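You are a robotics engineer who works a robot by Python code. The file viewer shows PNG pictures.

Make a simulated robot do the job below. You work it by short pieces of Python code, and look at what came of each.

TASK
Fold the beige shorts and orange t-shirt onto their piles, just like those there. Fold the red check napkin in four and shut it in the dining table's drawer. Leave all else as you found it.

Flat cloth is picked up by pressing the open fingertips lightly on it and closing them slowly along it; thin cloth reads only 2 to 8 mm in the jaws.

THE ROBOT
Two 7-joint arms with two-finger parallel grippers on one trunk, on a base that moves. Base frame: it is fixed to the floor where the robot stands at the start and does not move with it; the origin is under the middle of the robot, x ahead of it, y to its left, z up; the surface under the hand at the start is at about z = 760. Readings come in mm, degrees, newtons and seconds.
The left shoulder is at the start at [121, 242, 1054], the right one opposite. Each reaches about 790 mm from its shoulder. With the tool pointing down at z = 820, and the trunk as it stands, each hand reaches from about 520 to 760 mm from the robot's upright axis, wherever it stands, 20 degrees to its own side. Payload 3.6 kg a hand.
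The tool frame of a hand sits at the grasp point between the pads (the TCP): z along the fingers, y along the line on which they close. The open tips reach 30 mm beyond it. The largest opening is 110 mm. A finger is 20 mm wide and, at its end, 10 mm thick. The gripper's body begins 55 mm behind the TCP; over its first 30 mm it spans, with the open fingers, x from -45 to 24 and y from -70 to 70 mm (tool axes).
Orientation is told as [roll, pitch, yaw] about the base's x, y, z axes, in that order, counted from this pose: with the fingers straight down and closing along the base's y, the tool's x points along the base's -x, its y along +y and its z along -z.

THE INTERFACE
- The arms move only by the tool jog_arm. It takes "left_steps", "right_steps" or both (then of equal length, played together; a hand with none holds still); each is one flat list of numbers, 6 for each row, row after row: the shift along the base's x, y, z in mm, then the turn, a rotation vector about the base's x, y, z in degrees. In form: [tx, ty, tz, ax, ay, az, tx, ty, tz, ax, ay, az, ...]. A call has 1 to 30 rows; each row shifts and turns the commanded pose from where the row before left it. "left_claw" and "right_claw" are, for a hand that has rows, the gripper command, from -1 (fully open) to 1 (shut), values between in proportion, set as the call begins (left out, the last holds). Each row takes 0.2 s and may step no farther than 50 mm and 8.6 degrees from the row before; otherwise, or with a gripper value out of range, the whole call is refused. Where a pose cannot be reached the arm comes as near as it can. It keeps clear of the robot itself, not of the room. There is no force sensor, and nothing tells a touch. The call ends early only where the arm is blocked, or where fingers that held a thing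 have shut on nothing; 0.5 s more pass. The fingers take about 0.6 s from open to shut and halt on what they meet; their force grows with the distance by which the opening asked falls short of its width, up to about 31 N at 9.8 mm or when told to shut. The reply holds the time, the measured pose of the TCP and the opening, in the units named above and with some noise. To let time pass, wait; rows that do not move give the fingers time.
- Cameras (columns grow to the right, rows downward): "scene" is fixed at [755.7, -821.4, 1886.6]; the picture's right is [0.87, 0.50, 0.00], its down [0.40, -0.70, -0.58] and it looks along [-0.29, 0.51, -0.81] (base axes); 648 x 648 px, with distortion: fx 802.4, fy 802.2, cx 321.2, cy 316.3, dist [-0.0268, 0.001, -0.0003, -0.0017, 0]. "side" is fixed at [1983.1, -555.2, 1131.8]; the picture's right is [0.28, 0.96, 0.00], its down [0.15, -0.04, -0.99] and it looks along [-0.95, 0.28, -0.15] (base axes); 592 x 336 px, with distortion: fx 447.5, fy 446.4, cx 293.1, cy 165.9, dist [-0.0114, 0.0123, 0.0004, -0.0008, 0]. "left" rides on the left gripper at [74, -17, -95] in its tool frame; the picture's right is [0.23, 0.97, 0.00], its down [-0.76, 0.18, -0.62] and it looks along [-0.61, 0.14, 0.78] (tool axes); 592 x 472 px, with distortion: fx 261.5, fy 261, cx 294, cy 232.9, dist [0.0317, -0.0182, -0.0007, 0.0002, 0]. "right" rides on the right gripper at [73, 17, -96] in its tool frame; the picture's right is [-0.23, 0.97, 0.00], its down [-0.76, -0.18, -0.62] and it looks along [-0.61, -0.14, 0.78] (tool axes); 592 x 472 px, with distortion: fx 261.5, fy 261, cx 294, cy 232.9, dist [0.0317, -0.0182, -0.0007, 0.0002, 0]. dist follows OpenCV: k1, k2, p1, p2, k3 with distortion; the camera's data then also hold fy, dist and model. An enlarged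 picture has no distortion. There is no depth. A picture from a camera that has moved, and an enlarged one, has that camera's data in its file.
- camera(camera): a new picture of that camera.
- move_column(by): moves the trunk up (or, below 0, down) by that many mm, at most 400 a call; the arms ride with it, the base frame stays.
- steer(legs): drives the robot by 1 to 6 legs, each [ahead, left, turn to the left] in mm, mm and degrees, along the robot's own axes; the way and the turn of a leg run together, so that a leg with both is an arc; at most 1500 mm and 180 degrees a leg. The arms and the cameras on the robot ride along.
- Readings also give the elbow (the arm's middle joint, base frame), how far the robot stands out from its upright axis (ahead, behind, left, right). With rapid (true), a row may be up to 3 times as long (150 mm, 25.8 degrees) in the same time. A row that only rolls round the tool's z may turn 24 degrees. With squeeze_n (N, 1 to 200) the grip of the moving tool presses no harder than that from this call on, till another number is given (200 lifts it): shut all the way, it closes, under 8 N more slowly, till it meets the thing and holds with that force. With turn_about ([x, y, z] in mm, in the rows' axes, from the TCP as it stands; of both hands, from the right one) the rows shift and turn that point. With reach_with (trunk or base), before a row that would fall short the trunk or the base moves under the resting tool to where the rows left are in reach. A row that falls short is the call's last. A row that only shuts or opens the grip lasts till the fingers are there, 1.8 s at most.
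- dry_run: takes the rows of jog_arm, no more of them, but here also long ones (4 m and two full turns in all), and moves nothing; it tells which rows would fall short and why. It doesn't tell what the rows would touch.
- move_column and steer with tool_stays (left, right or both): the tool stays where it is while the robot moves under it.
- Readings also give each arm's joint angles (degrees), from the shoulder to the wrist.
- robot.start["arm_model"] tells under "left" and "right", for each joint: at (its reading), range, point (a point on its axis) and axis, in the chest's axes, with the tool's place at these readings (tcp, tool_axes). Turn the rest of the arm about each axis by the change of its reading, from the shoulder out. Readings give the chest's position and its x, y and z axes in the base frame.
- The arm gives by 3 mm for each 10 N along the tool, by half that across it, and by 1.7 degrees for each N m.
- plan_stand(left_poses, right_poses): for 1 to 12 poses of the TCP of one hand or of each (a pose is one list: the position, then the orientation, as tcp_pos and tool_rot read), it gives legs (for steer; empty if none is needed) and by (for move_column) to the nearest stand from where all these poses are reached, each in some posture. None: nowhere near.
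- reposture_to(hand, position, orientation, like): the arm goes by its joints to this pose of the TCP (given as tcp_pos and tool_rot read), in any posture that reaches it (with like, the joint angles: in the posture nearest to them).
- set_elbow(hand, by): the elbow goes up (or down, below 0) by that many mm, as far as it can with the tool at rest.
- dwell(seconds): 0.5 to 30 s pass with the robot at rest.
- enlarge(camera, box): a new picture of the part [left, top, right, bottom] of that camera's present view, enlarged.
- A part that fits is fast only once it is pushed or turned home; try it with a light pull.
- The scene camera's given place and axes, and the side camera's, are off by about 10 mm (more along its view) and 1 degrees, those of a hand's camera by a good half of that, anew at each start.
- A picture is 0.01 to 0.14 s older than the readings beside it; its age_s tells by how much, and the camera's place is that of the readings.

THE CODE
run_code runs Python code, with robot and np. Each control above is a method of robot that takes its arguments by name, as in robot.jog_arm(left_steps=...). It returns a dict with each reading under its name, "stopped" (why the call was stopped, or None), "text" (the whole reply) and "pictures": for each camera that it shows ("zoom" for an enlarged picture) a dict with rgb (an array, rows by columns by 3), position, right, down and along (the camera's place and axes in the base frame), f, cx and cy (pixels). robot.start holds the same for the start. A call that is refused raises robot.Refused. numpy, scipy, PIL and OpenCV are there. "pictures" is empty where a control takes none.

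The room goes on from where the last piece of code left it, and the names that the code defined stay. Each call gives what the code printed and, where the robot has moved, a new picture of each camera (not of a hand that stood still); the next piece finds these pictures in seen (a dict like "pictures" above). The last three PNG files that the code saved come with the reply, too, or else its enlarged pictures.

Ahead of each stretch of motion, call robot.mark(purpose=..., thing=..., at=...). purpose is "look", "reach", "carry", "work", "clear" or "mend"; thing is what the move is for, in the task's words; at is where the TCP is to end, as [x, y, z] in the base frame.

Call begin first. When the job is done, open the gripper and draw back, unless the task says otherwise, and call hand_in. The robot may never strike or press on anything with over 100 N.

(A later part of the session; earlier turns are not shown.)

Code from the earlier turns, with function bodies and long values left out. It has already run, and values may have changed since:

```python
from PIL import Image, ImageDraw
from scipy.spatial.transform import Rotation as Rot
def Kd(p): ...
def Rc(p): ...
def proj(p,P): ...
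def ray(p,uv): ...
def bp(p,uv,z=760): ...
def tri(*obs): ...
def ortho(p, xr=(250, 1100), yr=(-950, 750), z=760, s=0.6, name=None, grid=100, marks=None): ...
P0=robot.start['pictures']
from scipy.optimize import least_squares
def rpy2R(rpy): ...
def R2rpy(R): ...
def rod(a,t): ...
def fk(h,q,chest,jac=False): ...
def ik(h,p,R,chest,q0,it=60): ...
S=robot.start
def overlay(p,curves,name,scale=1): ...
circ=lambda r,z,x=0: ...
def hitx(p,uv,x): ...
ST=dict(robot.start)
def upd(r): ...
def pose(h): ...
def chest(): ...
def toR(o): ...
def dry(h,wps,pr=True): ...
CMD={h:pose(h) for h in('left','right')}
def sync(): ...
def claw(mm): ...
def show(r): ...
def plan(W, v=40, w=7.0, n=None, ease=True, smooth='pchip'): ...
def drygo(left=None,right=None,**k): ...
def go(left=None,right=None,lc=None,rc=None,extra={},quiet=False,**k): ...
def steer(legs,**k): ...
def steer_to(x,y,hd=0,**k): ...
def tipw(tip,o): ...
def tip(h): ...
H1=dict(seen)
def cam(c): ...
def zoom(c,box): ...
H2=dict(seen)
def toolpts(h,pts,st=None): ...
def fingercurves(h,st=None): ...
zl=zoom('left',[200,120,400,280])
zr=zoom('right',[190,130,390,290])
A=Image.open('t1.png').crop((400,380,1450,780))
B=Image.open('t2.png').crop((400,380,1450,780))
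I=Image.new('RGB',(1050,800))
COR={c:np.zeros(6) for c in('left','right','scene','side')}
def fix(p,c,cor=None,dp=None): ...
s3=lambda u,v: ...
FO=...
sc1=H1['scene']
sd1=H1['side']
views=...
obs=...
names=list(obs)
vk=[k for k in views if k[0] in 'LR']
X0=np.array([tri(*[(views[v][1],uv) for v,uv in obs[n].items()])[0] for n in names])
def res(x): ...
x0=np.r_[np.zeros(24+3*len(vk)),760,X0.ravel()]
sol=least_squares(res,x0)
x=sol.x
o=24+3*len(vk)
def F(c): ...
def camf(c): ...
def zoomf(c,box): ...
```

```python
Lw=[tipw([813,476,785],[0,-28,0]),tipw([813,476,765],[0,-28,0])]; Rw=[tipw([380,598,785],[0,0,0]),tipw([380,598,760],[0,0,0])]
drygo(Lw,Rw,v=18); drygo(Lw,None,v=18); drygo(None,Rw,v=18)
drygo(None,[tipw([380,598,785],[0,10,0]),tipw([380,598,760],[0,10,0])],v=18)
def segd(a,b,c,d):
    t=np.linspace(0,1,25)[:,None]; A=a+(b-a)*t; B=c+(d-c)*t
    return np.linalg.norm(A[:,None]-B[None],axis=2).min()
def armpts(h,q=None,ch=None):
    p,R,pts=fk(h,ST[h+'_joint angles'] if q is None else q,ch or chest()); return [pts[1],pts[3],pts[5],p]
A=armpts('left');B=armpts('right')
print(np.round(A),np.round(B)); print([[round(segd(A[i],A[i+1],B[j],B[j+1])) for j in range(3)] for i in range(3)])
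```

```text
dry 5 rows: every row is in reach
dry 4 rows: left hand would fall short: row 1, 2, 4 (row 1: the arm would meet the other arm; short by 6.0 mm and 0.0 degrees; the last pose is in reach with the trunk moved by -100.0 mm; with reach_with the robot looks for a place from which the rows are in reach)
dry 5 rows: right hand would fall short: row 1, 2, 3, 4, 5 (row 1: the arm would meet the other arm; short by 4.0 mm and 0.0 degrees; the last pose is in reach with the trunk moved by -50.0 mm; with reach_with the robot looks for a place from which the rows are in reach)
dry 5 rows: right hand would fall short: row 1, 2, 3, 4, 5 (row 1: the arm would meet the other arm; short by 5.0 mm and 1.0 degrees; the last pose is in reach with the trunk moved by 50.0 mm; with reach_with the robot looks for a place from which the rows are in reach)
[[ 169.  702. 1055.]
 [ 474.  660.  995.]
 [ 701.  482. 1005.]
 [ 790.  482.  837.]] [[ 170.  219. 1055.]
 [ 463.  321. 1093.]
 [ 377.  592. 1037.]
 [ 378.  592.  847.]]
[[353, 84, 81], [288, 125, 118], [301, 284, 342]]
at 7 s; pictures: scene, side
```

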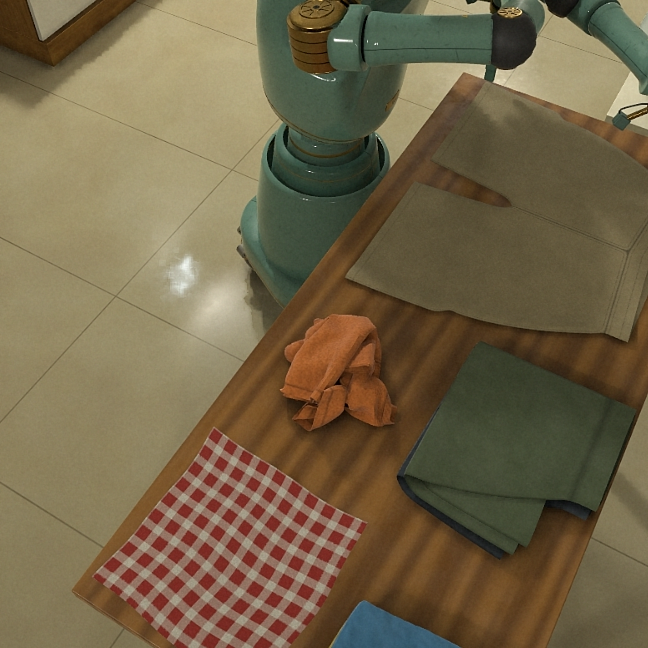

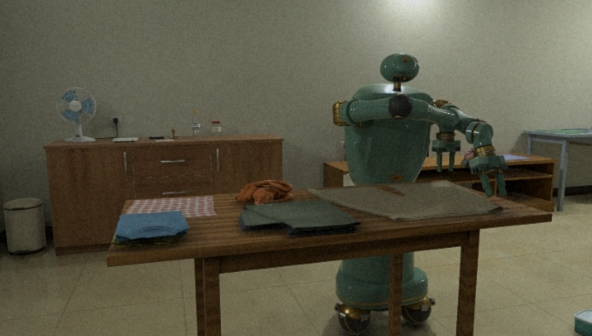

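```python
def simul(left=None,right=None,ch=None,pr=True,**k):
    W={h:w for h,w in(('left',left),('right',right)) if w}
    o=plan(W,**k); N=len(next(iter(o.values()))[0]); ch=ch or chest()
    q={h:np.array(ST[h+'_joint angles']) for h in('left','right')}; out=[]
    for i in range(1,N+1):
        E=[]
        for h in o:
            q[h],e=ik(h,o[h][1][i],o[h][2][i].as_matrix(),ch,q[h]); E.append(round(e))
        A=armpts('left',q['left'],ch);B=armpts('right',q['right'],ch)
        out.append((round(min(segd(A[i],A[i+1],B[j],B[j+1]) for j in range(3) for i in range(3))),E))
    if pr: print(out, np.round(q['left']),np.round(q['right']),'elbows',np.round(A[1]),np.round(B[1]))
    return out
for o in ([0,-35,-20],[0,-38,-25],[0,-35,-30],[0,-40,-15]):
    Lw=[tipw([812,477,795],o),tipw([812,477,766],o)]; Rw=[tipw([380,594,805],[0,0,0]),tipw([380,598,760],[0,0,0])]
    print(o); simul(Lw,Rw,v=18); drygo(Lw,None,v=18)
```

```text
[0, -35, -20]
[(86, [0, 0]), (96, [0, 0]), (104, [0, 0]), (109, [0, 0]), (107, [0, 0]), (104, [0, 0]), (103, [0, 0])] [ 86.   5. -71.  52.  67. -69.  47.] [ 108.  -16. -105.   97. -116.   89.  -93.] elbows [467. 700. 957.] [ 462.  331. 1058.]
dry 6 rows: every row is in reach
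[0, -38, -25]
[(87, [0, 0]), (98, [0, 0]), (108, [0, 0]), (116, [0, 0]), (120, [0, 0]), (119, [0, 0]), (115, [0, 0]), (114, [0, 0])] [ 85.   7. -71.  55.  67. -64.  41.] [ 108.  -16. -105.   97. -116.   89.  -93.] elbows [464. 716. 949.] [ 462.  331. 1058.]
dry 7 rows: every row is in reach
[0, -35, -30]
[(86, [0, 0]), (96, [0, 0]), (104, [0, 0]), (110, [0, 0]), (115, [0, 0]), (113, [0, 0]), (109, [0, 0]), (107, [0, 0])] [ 86.   6. -68.  50.  73. -66.  30.] [ 108.  -16. -105.   97. -116.   89.  -93.] elbows [466. 706. 955.] [ 462.  331. 1058.]
dry 8 rows: every row is in reach
[0, -40, -15]
[(88, [0, 0]), (100, [0, 0]), (111, [0, 0]), (117, [0, 0]), (115, [0, 0]), (112, [0, 0]), (110, [0, 0])] [ 85.   7. -74.  58.  59. -67.  59.] [ 108.  -16. -105.   97. -116.   89.  -93.] elbows [464. 711. 949.] [ 462.  331. 1058.]
dry 6 rows: every row is in reach
at 7 s; pictures: scene, side
```

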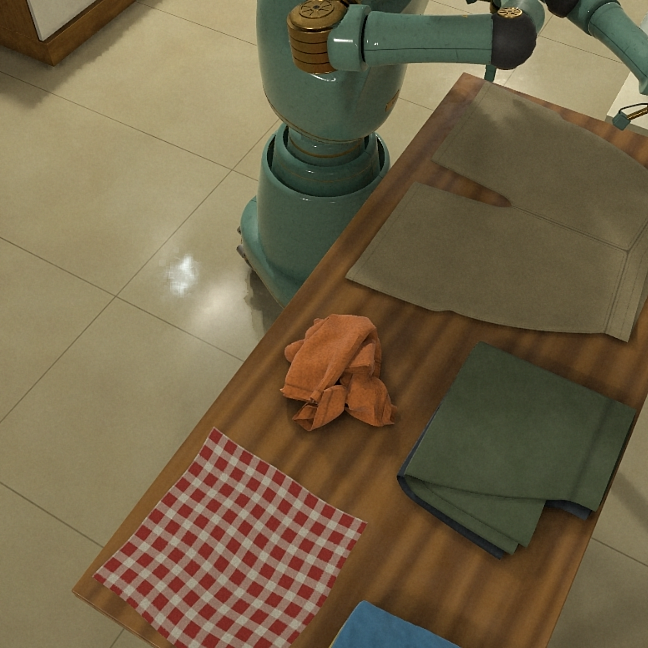

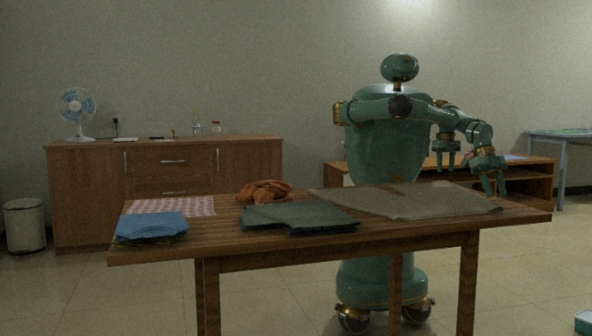

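```python
oL=[0,-37,-20]
robot.mark(purpose='reach',thing='beige shorts',at=[799,481,790])
r=go([tipw([812,477,797],oL),tipw([815,475,767],oL)],[tipw([380,592,805],[0,0,0]),tipw([380,598,760],[0,0,0])],v=18)
print(tip('left'),tip('right'))
```

```text
stopped: None | t 9.5 | base [47.3, 457.9, 0.3] | chest [149.3, 460.0, 1060.3]
  left [797.6, 481.3, 796.2] [-0.5, -37.6, -19.7] gap 44.1 err [-0.4  0.1  5.2] q [86, 5, -70, 54, 65, -67, 48]
  right [379.3, 597.8, 794.2] [-0.4, -0.2, 0.1] gap 44.4 err [-0.7 -0.2  4.2] q [109, -16, -105, 97, -115, 89, -93]
[814.7441046  474.88345041 772.43221574] [379.40508237 597.59074528 764.20091384]
at 9 s; pictures: scene, right, left, side
```

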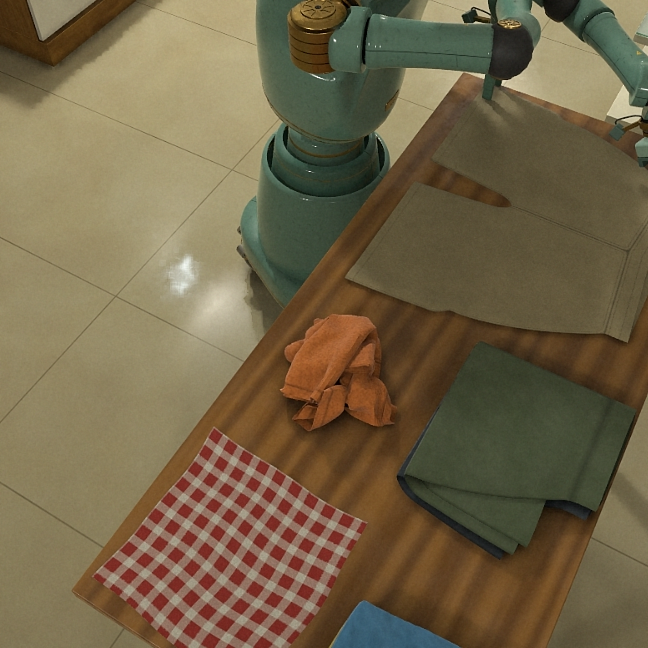

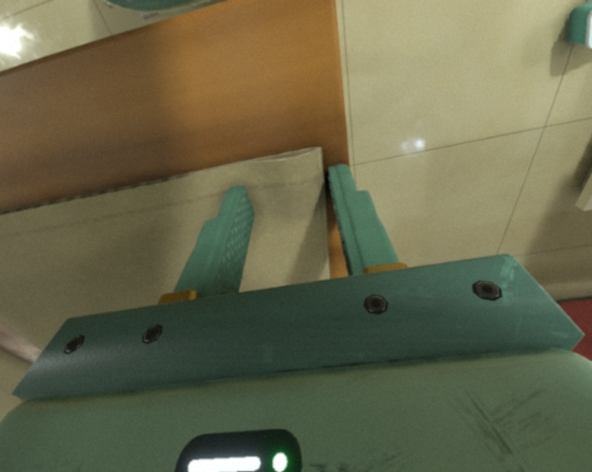

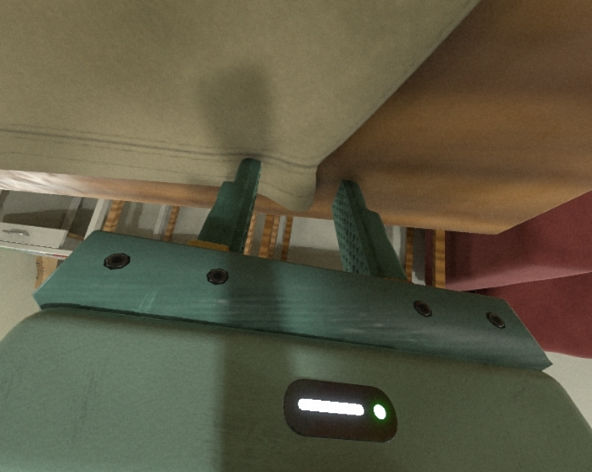

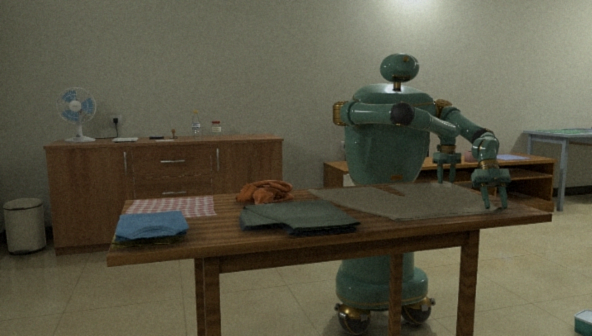

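```python
def rel(h,d,o=None): return (CMD[h][0]+np.array(d,float),o)
robot.mark(purpose='work',thing='beige shorts',at=[798,481,793])
r=go([rel('left',[0,0,2])],[rel('right',[0,0,2])],lc=0,rc=0,n=6,extra=dict(squeeze_n=7))
zl=zoom('left',[200,100,400,260]); zr=zoom('right',[190,100,390,260])
```

```text
stopped: None | t 14.5 | base [47.3, 457.8, 0.3] | chest [149.8, 460.0, 1060.2]
  left [796.7, 479.8, 796.6] [-0.4, -37.3, -20.0] gap 6.3 err [-1.3 -1.4  3.6] q [86, 5, -70, 54, 65, -68, 48]
  right [379.8, 598.1, 794.7] [0.0, -0.1, -0.1] gap 8.3 err [-0.2  0.1  2.7] q [109, -16, -105, 98, -115, 88, -93]
at 15 s; pictures: scene, right, left, side, 067_zoom.png, 068_zoom.png
```

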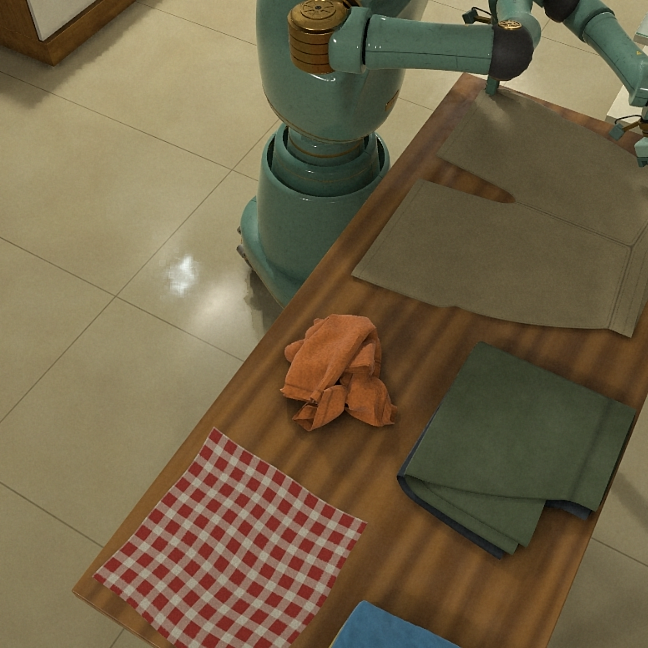

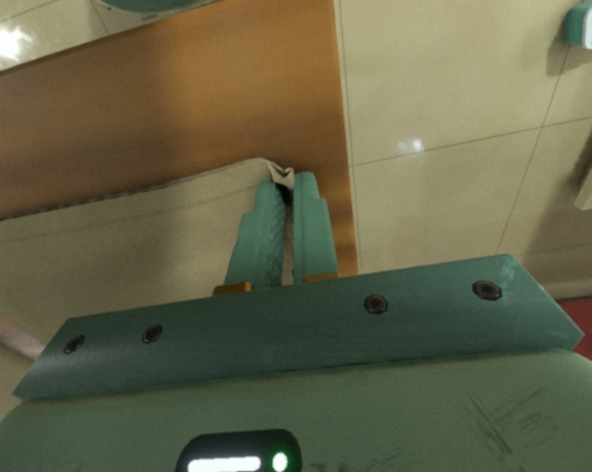

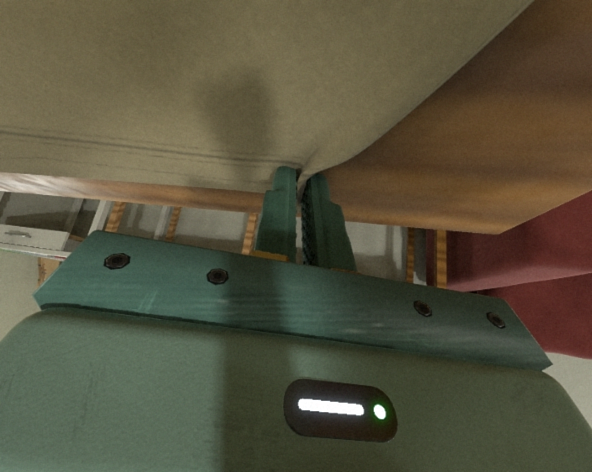

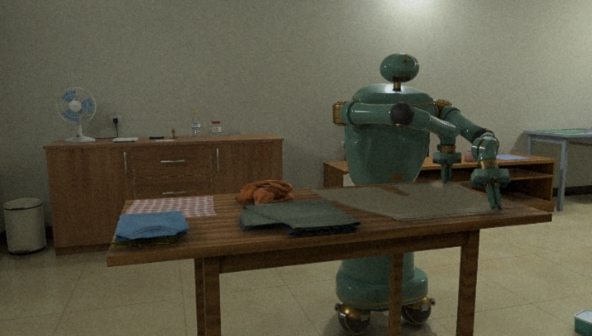

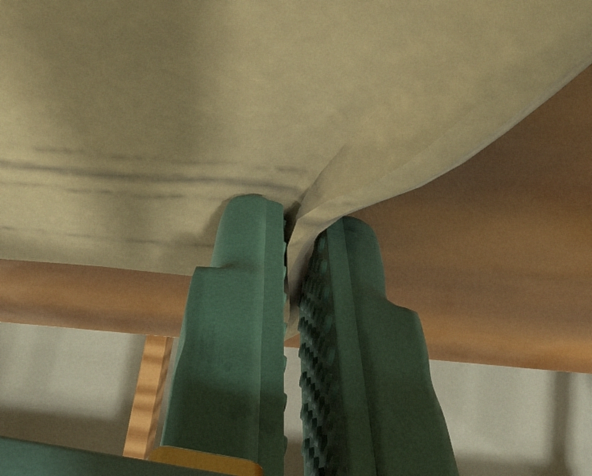

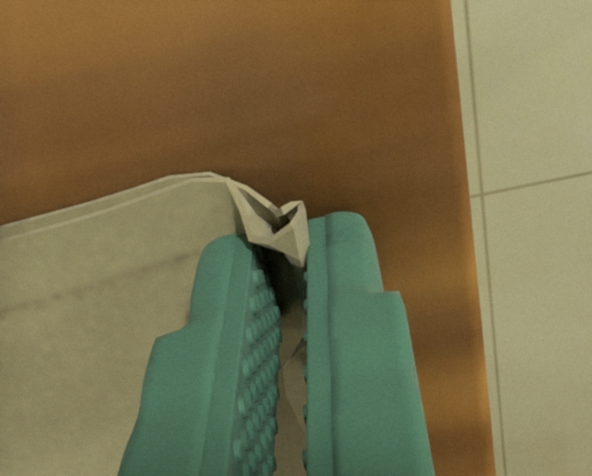

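```python
ortho(zoomf('scene',[330,60,648,378]),xr=(280,900),yr=(-60,660),s=1.4,name='o1.png',grid=50,z=763,marks=[tip('left'),tip('right')])
Lw=[tipw([813,455,815],[0,-38,-22]),tipw([808,396,880],[0,-42,-24])]
Rw=[tipw([381,545,865],[0,0,0]),tipw([383,410,985],[0,0,0])]
simul(Lw,Rw,v=30); drygo(Lw,Rw,v=30)
```

```text
[(109, [0, 0]), (121, [0, 0]), (134, [0, 0]), (147, [0, 0]), (162, [0, 0]), (179, [0, 0]), (196, [0, 0]), (213, [0, 0]), (224, [0, 0]), (235, [0, 0]), (241, [0, 0])] [ 95.  -2. -68.  53.  68. -75.  51.] [ 133.   23.  -82.  126.  -95.  109. -110.] elbows [ 474.  662. 1003.] [ 435.  126. 1192.]
dry 11 rows: every row is in reach
at 15 s; pictures: scene, side, o1.png
```

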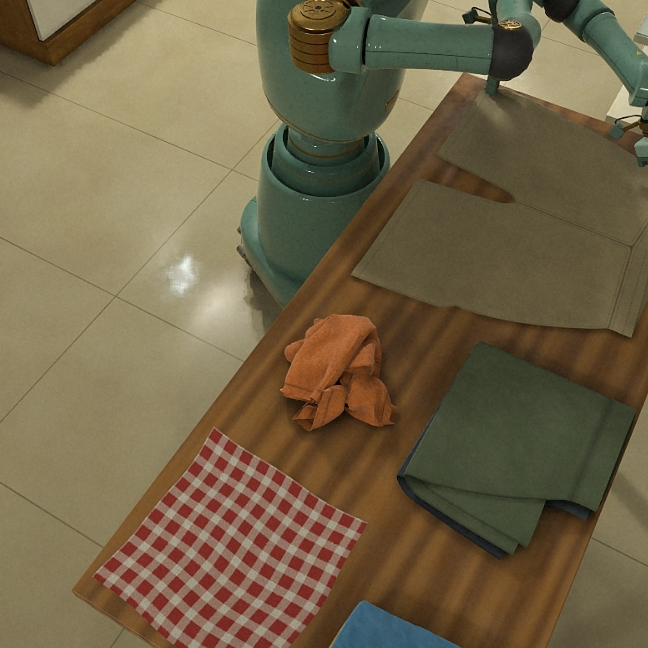

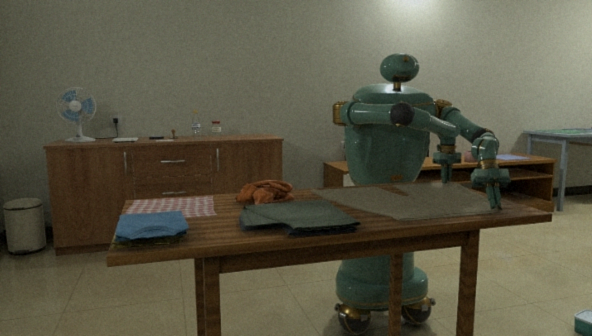

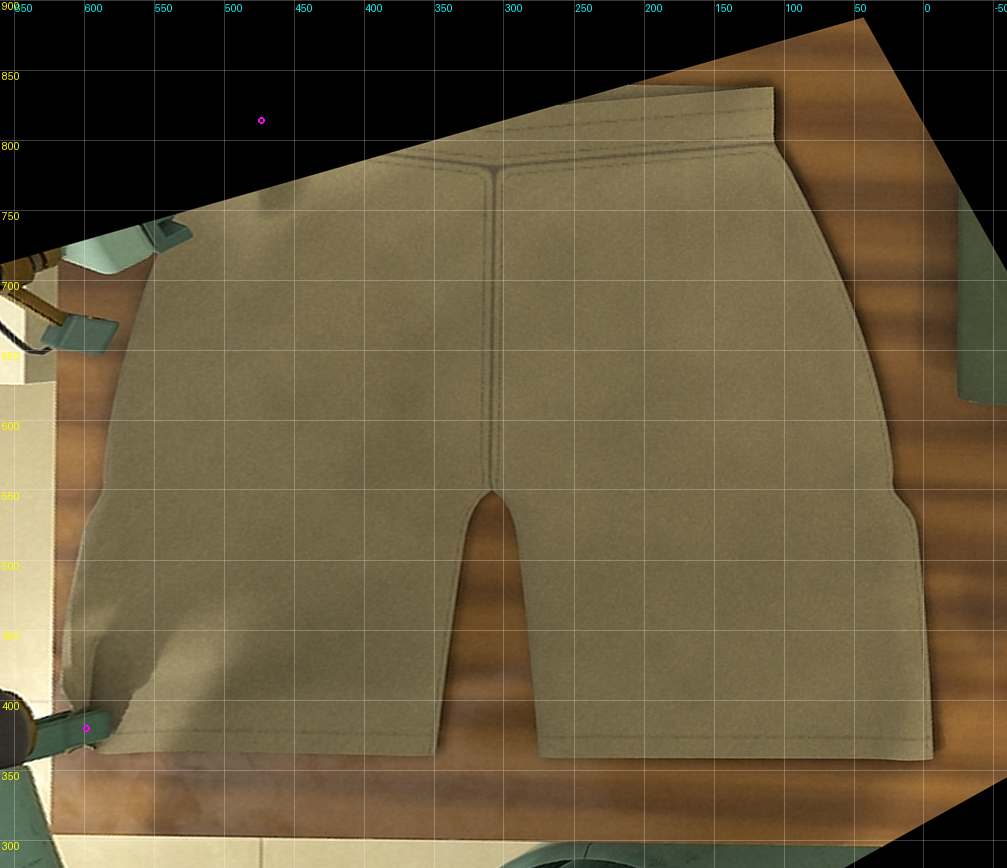

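```python
robot.mark(purpose='work',thing='beige shorts',at=[383,410,1015])
r=go(Lw,Rw,v=30,lc=0,rc=0,extra=dict(squeeze_n=200))
```

```text
stopped: None | t 17.3 | base [47.3, 457.8, 0.3] | chest [150.8, 460.0, 1060.6]
  left [789.7, 403.3, 902.3] [0.1, -41.9, -24.1] gap 3.5 err [ 0.  -0.9  0. ] q [95, -2, -68, 54, 68, -75, 52]
  right [383.6, 409.9, 1015.0] [-0.2, 0.1, 0.0] gap 2.9 err [ 0.6 -0.1 -0. ] q [133, 22, -82, 126, -94, 109, -110]
at 17 s; pictures: scene, right, left, side
```

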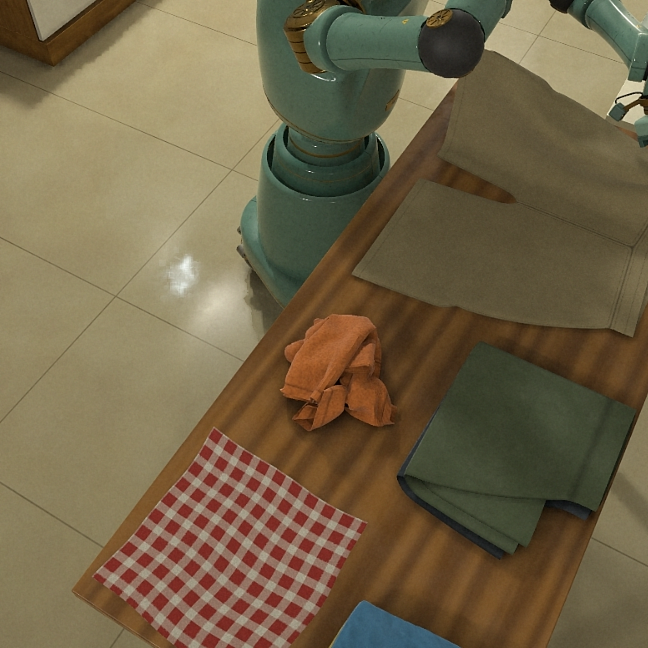

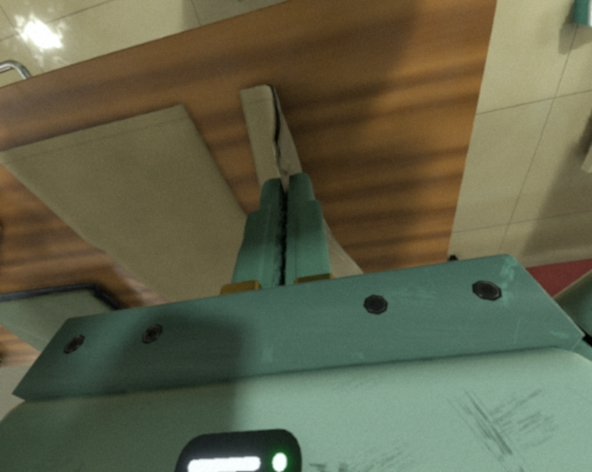

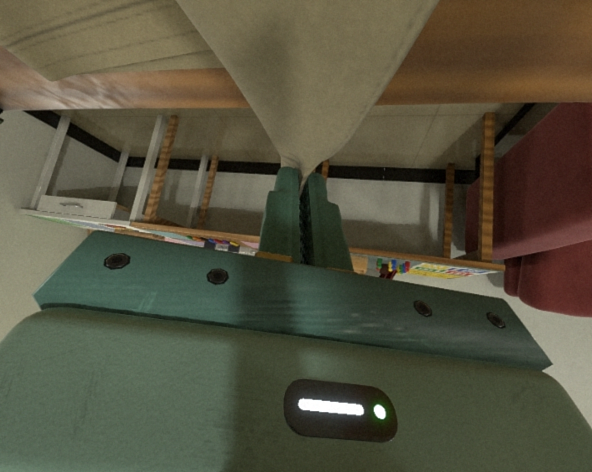

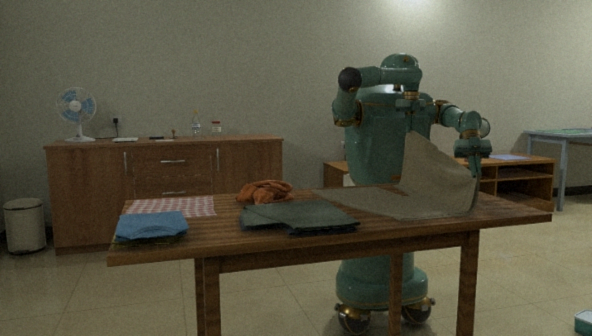

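```python
H3={k:F(k) for k in seen}
zh=zoomf('right',[0,30,100,110])
for z in (720,690,660): print(z,bp(H3['right'],[[2,66],[18,63],[28,76]],z).round(0).tolist())
```

```text
720 [[273.0, 55.0, 720.0], [276.0, 79.0, 720.0], [291.0, 79.0, 720.0]]
690 [[270.0, 26.0, 690.0], [273.0, 52.0, 690.0], [289.0, 53.0, 690.0]]
660 [[267.0, -2.0, 660.0], [270.0, 25.0, 660.0], [288.0, 26.0, 660.0]]
at 18 s; pictures: 075_zoom.png
```

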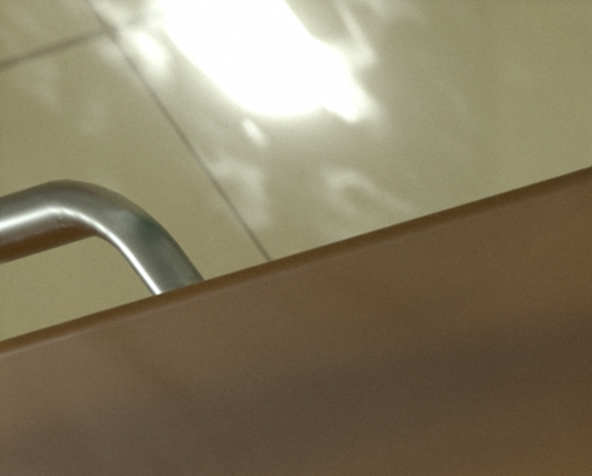

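```python
robot.mark(purpose='work',thing='beige shorts',at=[383,245,1015])
steer_to(47,293,0)
steer_to(52,120,0,tool_stays='both')
print(tip('left'),tip('right'))
```

```text
stopped: None | t 19.5 | base [44.5, 296.8, -0.2] | chest [149.8, 295.5, 1060.5]
  left [788.6, 237.5, 902.5] [0.1, -41.9, -24.4] gap 3.5 err [0. 0. 0.] q [95, -2, -68, 54, 68, -75, 52]
  right [382.5, 244.6, 1014.4] [-0.1, 0.1, -0.2] gap 2.9 err [0. 0. 0.] q [133, 23, -82, 126, -94, 109, -110]
stopped: None | t 24.0 | base [51.1, 121.6, -0.1] | chest [158.3, 119.3, 1061.1]
  left [789.0, 237.1, 902.7] [0.1, -41.9, -24.1] gap 3.5 err [0. 0. 0.] q [89, 26, -64, 78, 76, -78, 46]
  right [383.3, 244.6, 1014.0] [-0.2, 0.2, 0.0] gap 2.9 err [0. 0. 0.] q [135, -10, -84, 96, -96, 106, -107]
[807.30996371 228.96691708 880.37068762] [383.1952811  244.49528046 984.00036554]
at 24 s; pictures: scene, right, left, side
```

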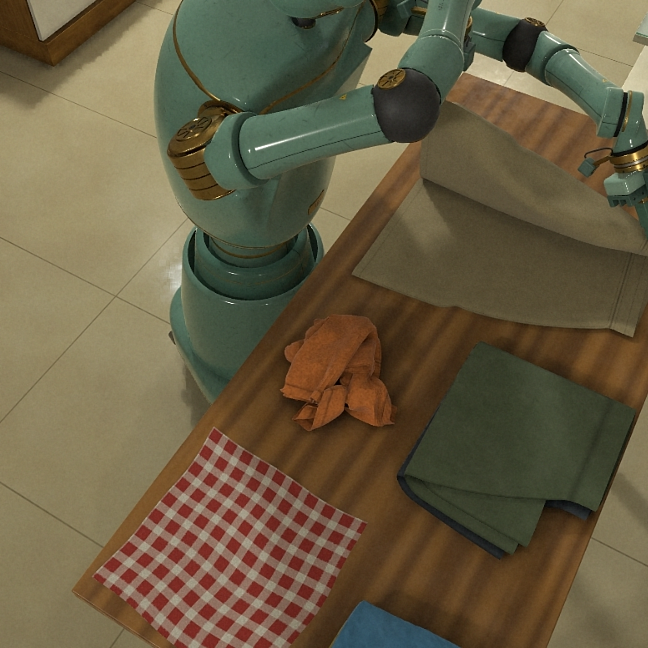

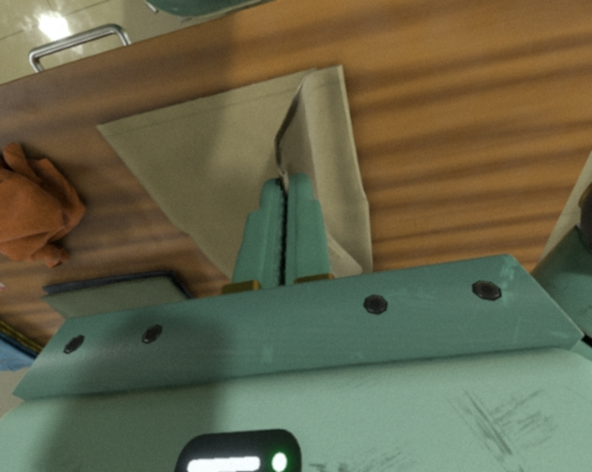

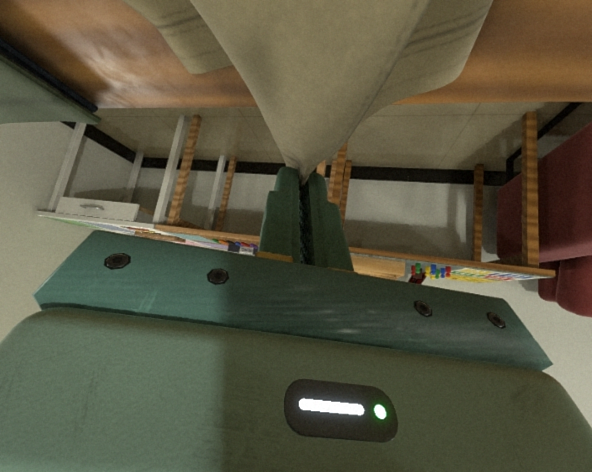

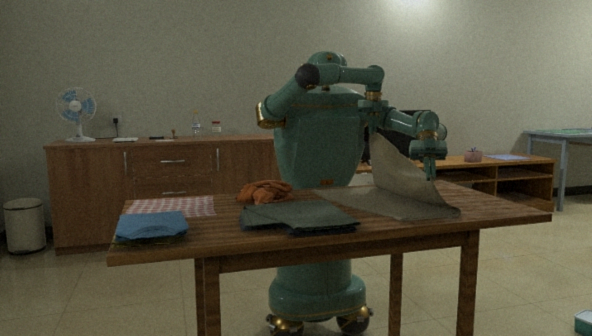

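```python
Lw=[tipw([810,175,845],[7,-41,-14]),tipw([812,143,786],[15,-40,-5])]
Rw=[tipw([380,100,915],[18,0,0]),tipw([378,27,786],[35,0,0])]
s=simul(Lw,Rw,v=30)
if drygo(Lw,Rw,v=30) and min(x[0] for x in s)>110:
    robot.mark(purpose='work',thing='beige shorts',at=Rw[-1][0].tolist())
    go(Lw,Rw,v=30)
    ortho(zoomf('scene',[330,60,648,378]),xr=(280,900),yr=(-100,420),s=1.5,name='o1.png',grid=50,z=765,marks=[tip('left'),tip('right')])
```

```text
[(197, [0, 0]), (221, [0, 0]), (243, [0, 0]), (264, [0, 0]), (273, [0, 0]), (280, [0, 0]), (273, [0, 16]), (268, [0, 29]), (267, [0, 39]), (272, [0, 42]), (285, [0, 40]), (293, [0, 36])] [ 88.  -5. -77.  49.  53. -90.  85.] [ 110.   56. -120.  138. -103.   42. -118.] elbows [472. 308. 966.] [ 375. -365. 1055.]
dry 12 rows: right hand would fall short: row 8, 9, 10, 11, 12 (row 8: joint 4 at its end (1 is at the shoulder); short by 20.0 mm and 2.0 degrees; the last pose is in reach with the trunk moved by 50.0 mm; with reach_with the robot looks for a place from which the rows are in reach)
at 25 s; pictures: scene, side
```

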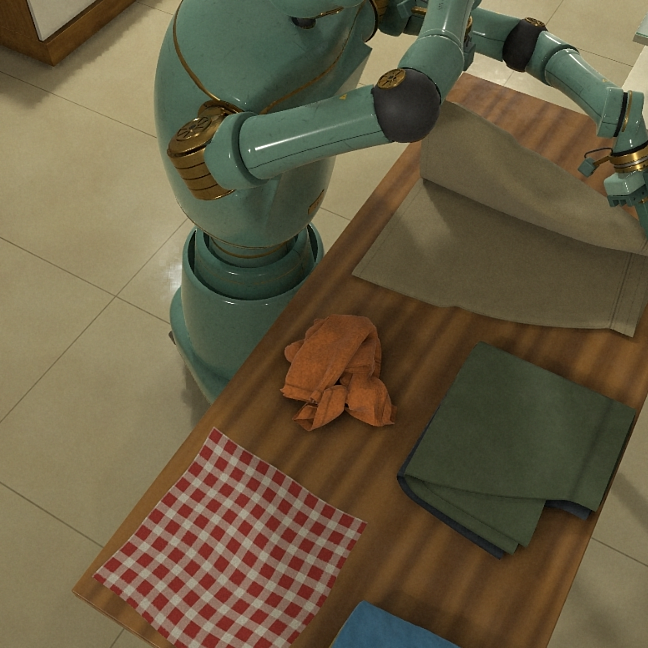

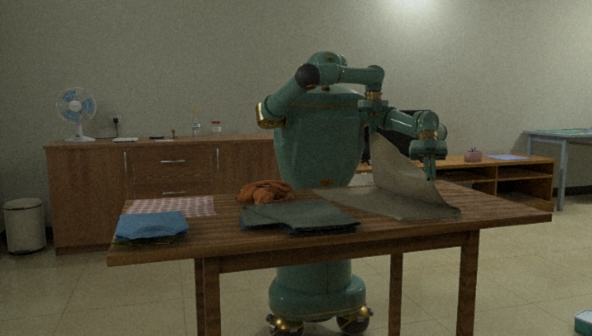

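```python
Rw=[tipw([380,100,915],[10,10,0]),tipw([378,27,786],[30,14,0])]
s=simul(Lw,Rw,v=30)
if drygo(Lw,Rw,v=30) and min(x[0] for x in s)>110:
    robot.mark(purpose='work',thing='beige shorts',at=Rw[-1][0].tolist())
    go(Lw,Rw,v=30)
    ortho(zoomf('scene',[330,60,648,378]),xr=(280,900),yr=(-100,420),s=1.5,name='o1.png',grid=50,z=765,marks=[tip('left'),tip('right')])
```

```text
[(197, [0, 0]), (220, [0, 0]), (242, [0, 0]), (259, [0, 0]), (265, [0, 0]), (268, [0, 0]), (272, [0, 0]), (276, [0, 0]), (281, [0, 0]), (285, [0, 0]), (290, [0, 0]), (292, [0, 0])] [ 88.  -5. -77.  49.  53. -90.  85.] [  91.   56.  -94.  139. -109.   68. -116.] elbows [472. 308. 966.] [ 367. -365. 1001.]
dry 12 rows: every row is in reach
stopped: None | t 27.4 | base [51.1, 121.6, -0.1] | chest [158.2, 119.0, 1061.2]
  left [792.1, 136.4, 809.4] [15.3, -39.9, -5.2] gap 3.4 err [-0.7 -0.5  1.2] q [88, -5, -75, 49, 52, -91, 84]
  right [383.9, 11.3, 811.0] [29.7, 14.0, 0.0] gap 2.9 err [-0.4 -0.7 -0.2] q [91, 56, -94, 140, -109, 68, -116]
at 27 s; pictures: scene, right, left, side, o1.png
```

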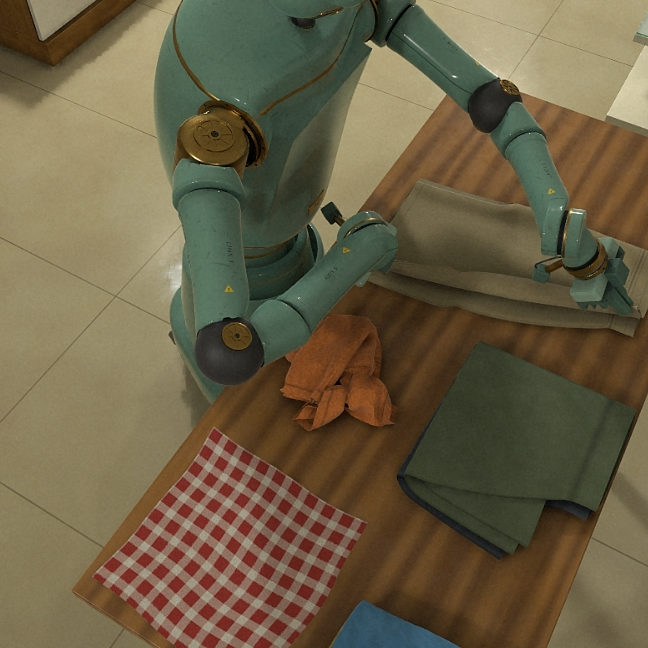

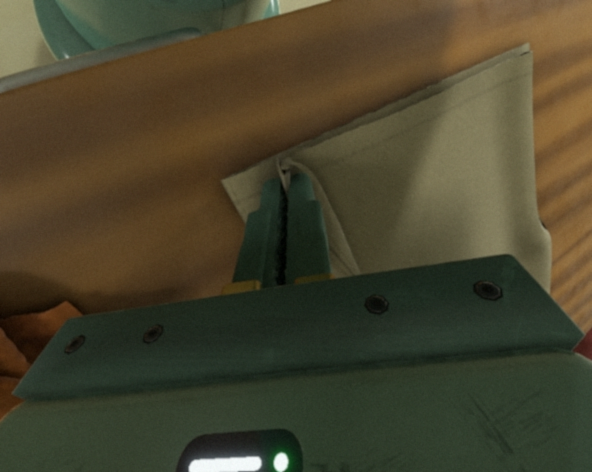

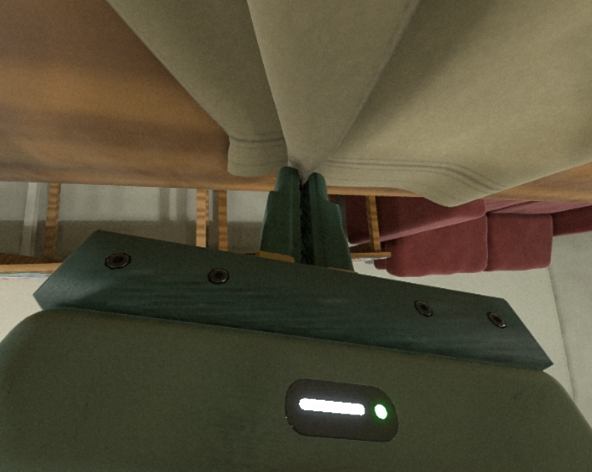

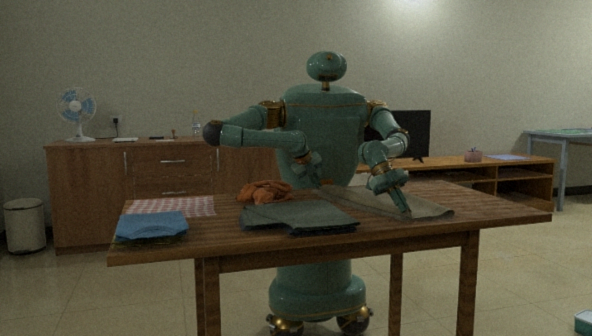

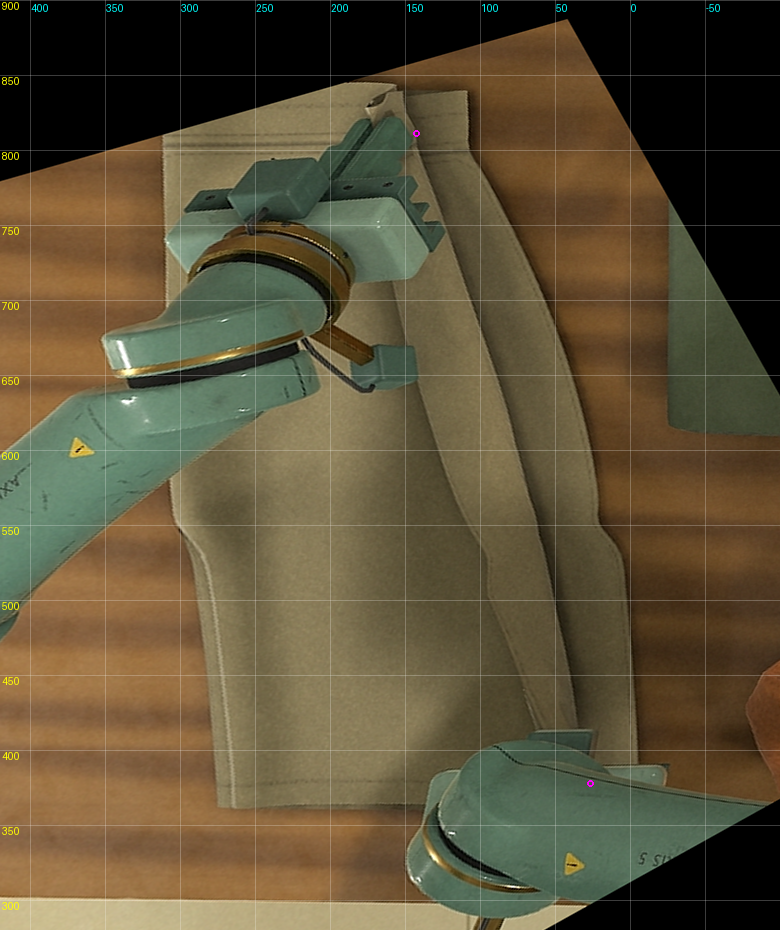

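```python
robot.mark(purpose='clear',thing='beige shorts',at=[380,15,820])
Lw=[tipw([811,138,789],[8,-40,-5]),tipw([810,130,792],[0,-38,-5])]
Rw=[tipw([378,24,790],[15,10,0]),tipw([378,17,790],[0,5,0])]
if drygo(Lw,Rw,v=20):
    go(Lw,Rw,v=20,lc=44,rc=44)
    ortho(zoomf('scene',[330,60,648,378]),xr=(280,900),yr=(-100,420),s=1.5,name='o1.png',grid=50,z=765,marks=[tip('left'),tip('right')])
```

```text
dry 6 rows: every row is in reach
stopped: None | t 29.9 | base [51.1, 121.6, -0.1] | chest [157.8, 119.5, 1061.7]
  left [792.1, 131.8, 816.3] [0.2, -38.2, -5.0] gap 43.4 err [0.5 0.2 0.7] q [87, 3, -72, 58, 59, -80, 74]
  right [379.1, 17.1, 819.9] [0.2, 4.9, 0.0] gap 44.0 err [-1.5  0.1  0. ] q [107, 32, -102, 140, -123, 96, -102]
at 30 s; pictures: scene, right, left, side, o1.png
```

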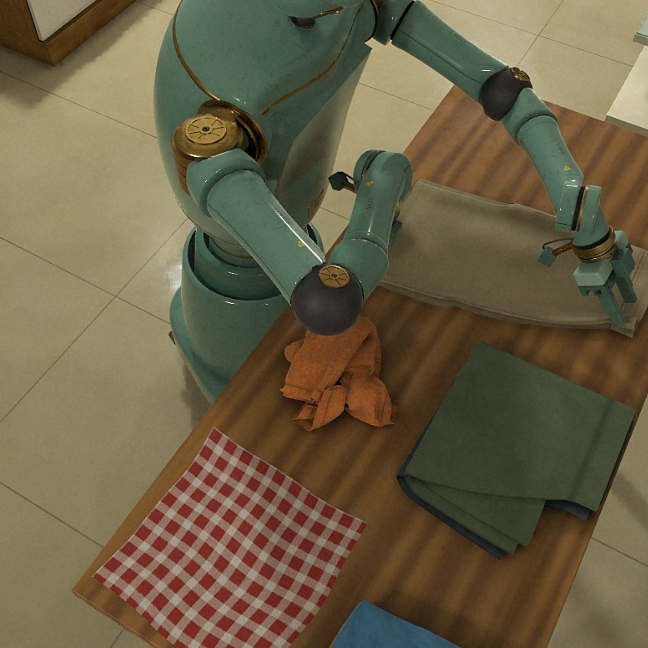

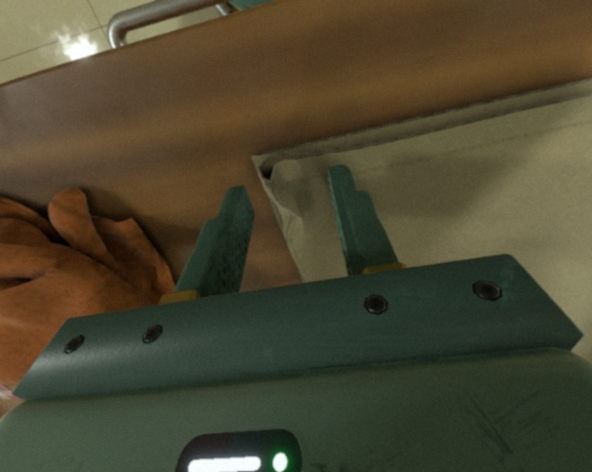

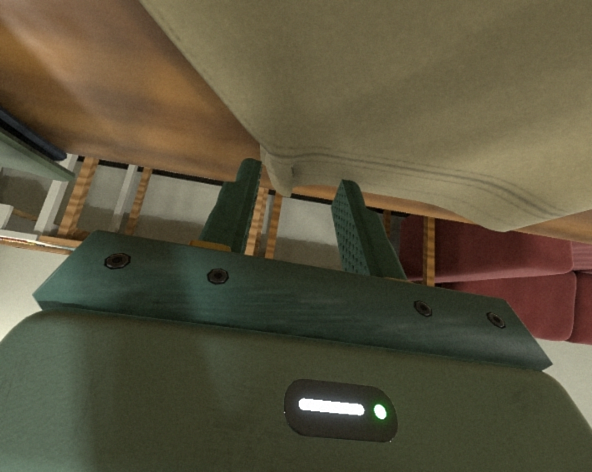

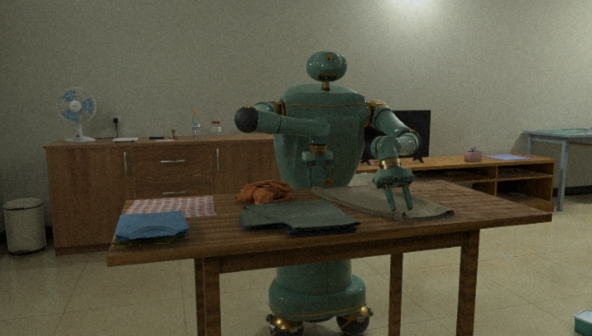

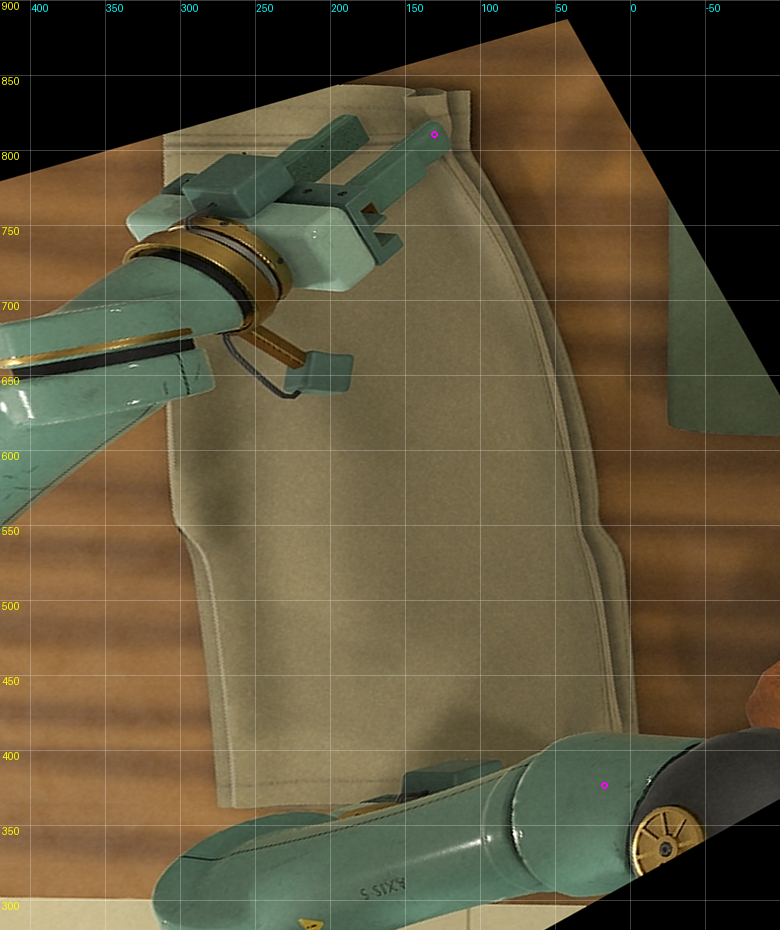

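```python
Lw=[tipw([770,165,850],[0,-28,-25]),tipw([563,268,830],[0,0,-90])]
Rw=[tipw([410,20,850],[0,3,20]),tipw([563,48,830],[0,0,90])]
s=simul(Lw,Rw,v=40,w=8)
if drygo(Lw,Rw) and min(x[0] for x in s)>110:
    robot.mark(purpose='reach',thing='beige shorts',at=Rw[-1][0].tolist())
    go(Lw,Rw,v=40,w=8,lc=56,rc=56)
    ortho(zoomf('scene',[330,60,648,378]),xr=(280,900),yr=(-100,420),s=1.5,name='o1.png',grid=50,z=768,marks=[tip('left'),tip('right')])
    ortho(camf('left'),xr=(330,860),yr=(-50,400),s=1.5,name='o2.png',grid=50,z=768,marks=[tip('left'),tip('right')])
    ortho(camf('right'),xr=(330,860),yr=(-50,400),s=1.5,name='o3.png',grid=50,z=768,marks=[tip('left'),tip('right')])
```

```text
[(295, [0, 0]), (305, [0, 0]), (311, [0, 0]), (311, [0, 0]), (305, [0, 0]), (295, [0, 0]), (285, [0, 0]), (272, [0, 0]), (253, [0, 37]), (240, [0, 41]), (224, [0, 61]), (210, [0, 83]), (205, [0, 95])] [  92.   36.  -74.  109.  126. -126.   24.] [ 134.   19. -119.  124. -117.   70. -170.] elbows [437. 524. 999.] [ 452. -202. 1184.]
dry 15 rows: right hand would fall short: row 10, 11, 12, 13, 14, 15 (row 10: joint 7 at its end (1 is at the shoulder); short by 6.0 mm and 3.0 degrees; another posture of the arm reaches the last pose; with reach_with the robot looks for a place from which the rows are in reach)
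at 30 s; pictures: scene, side
```

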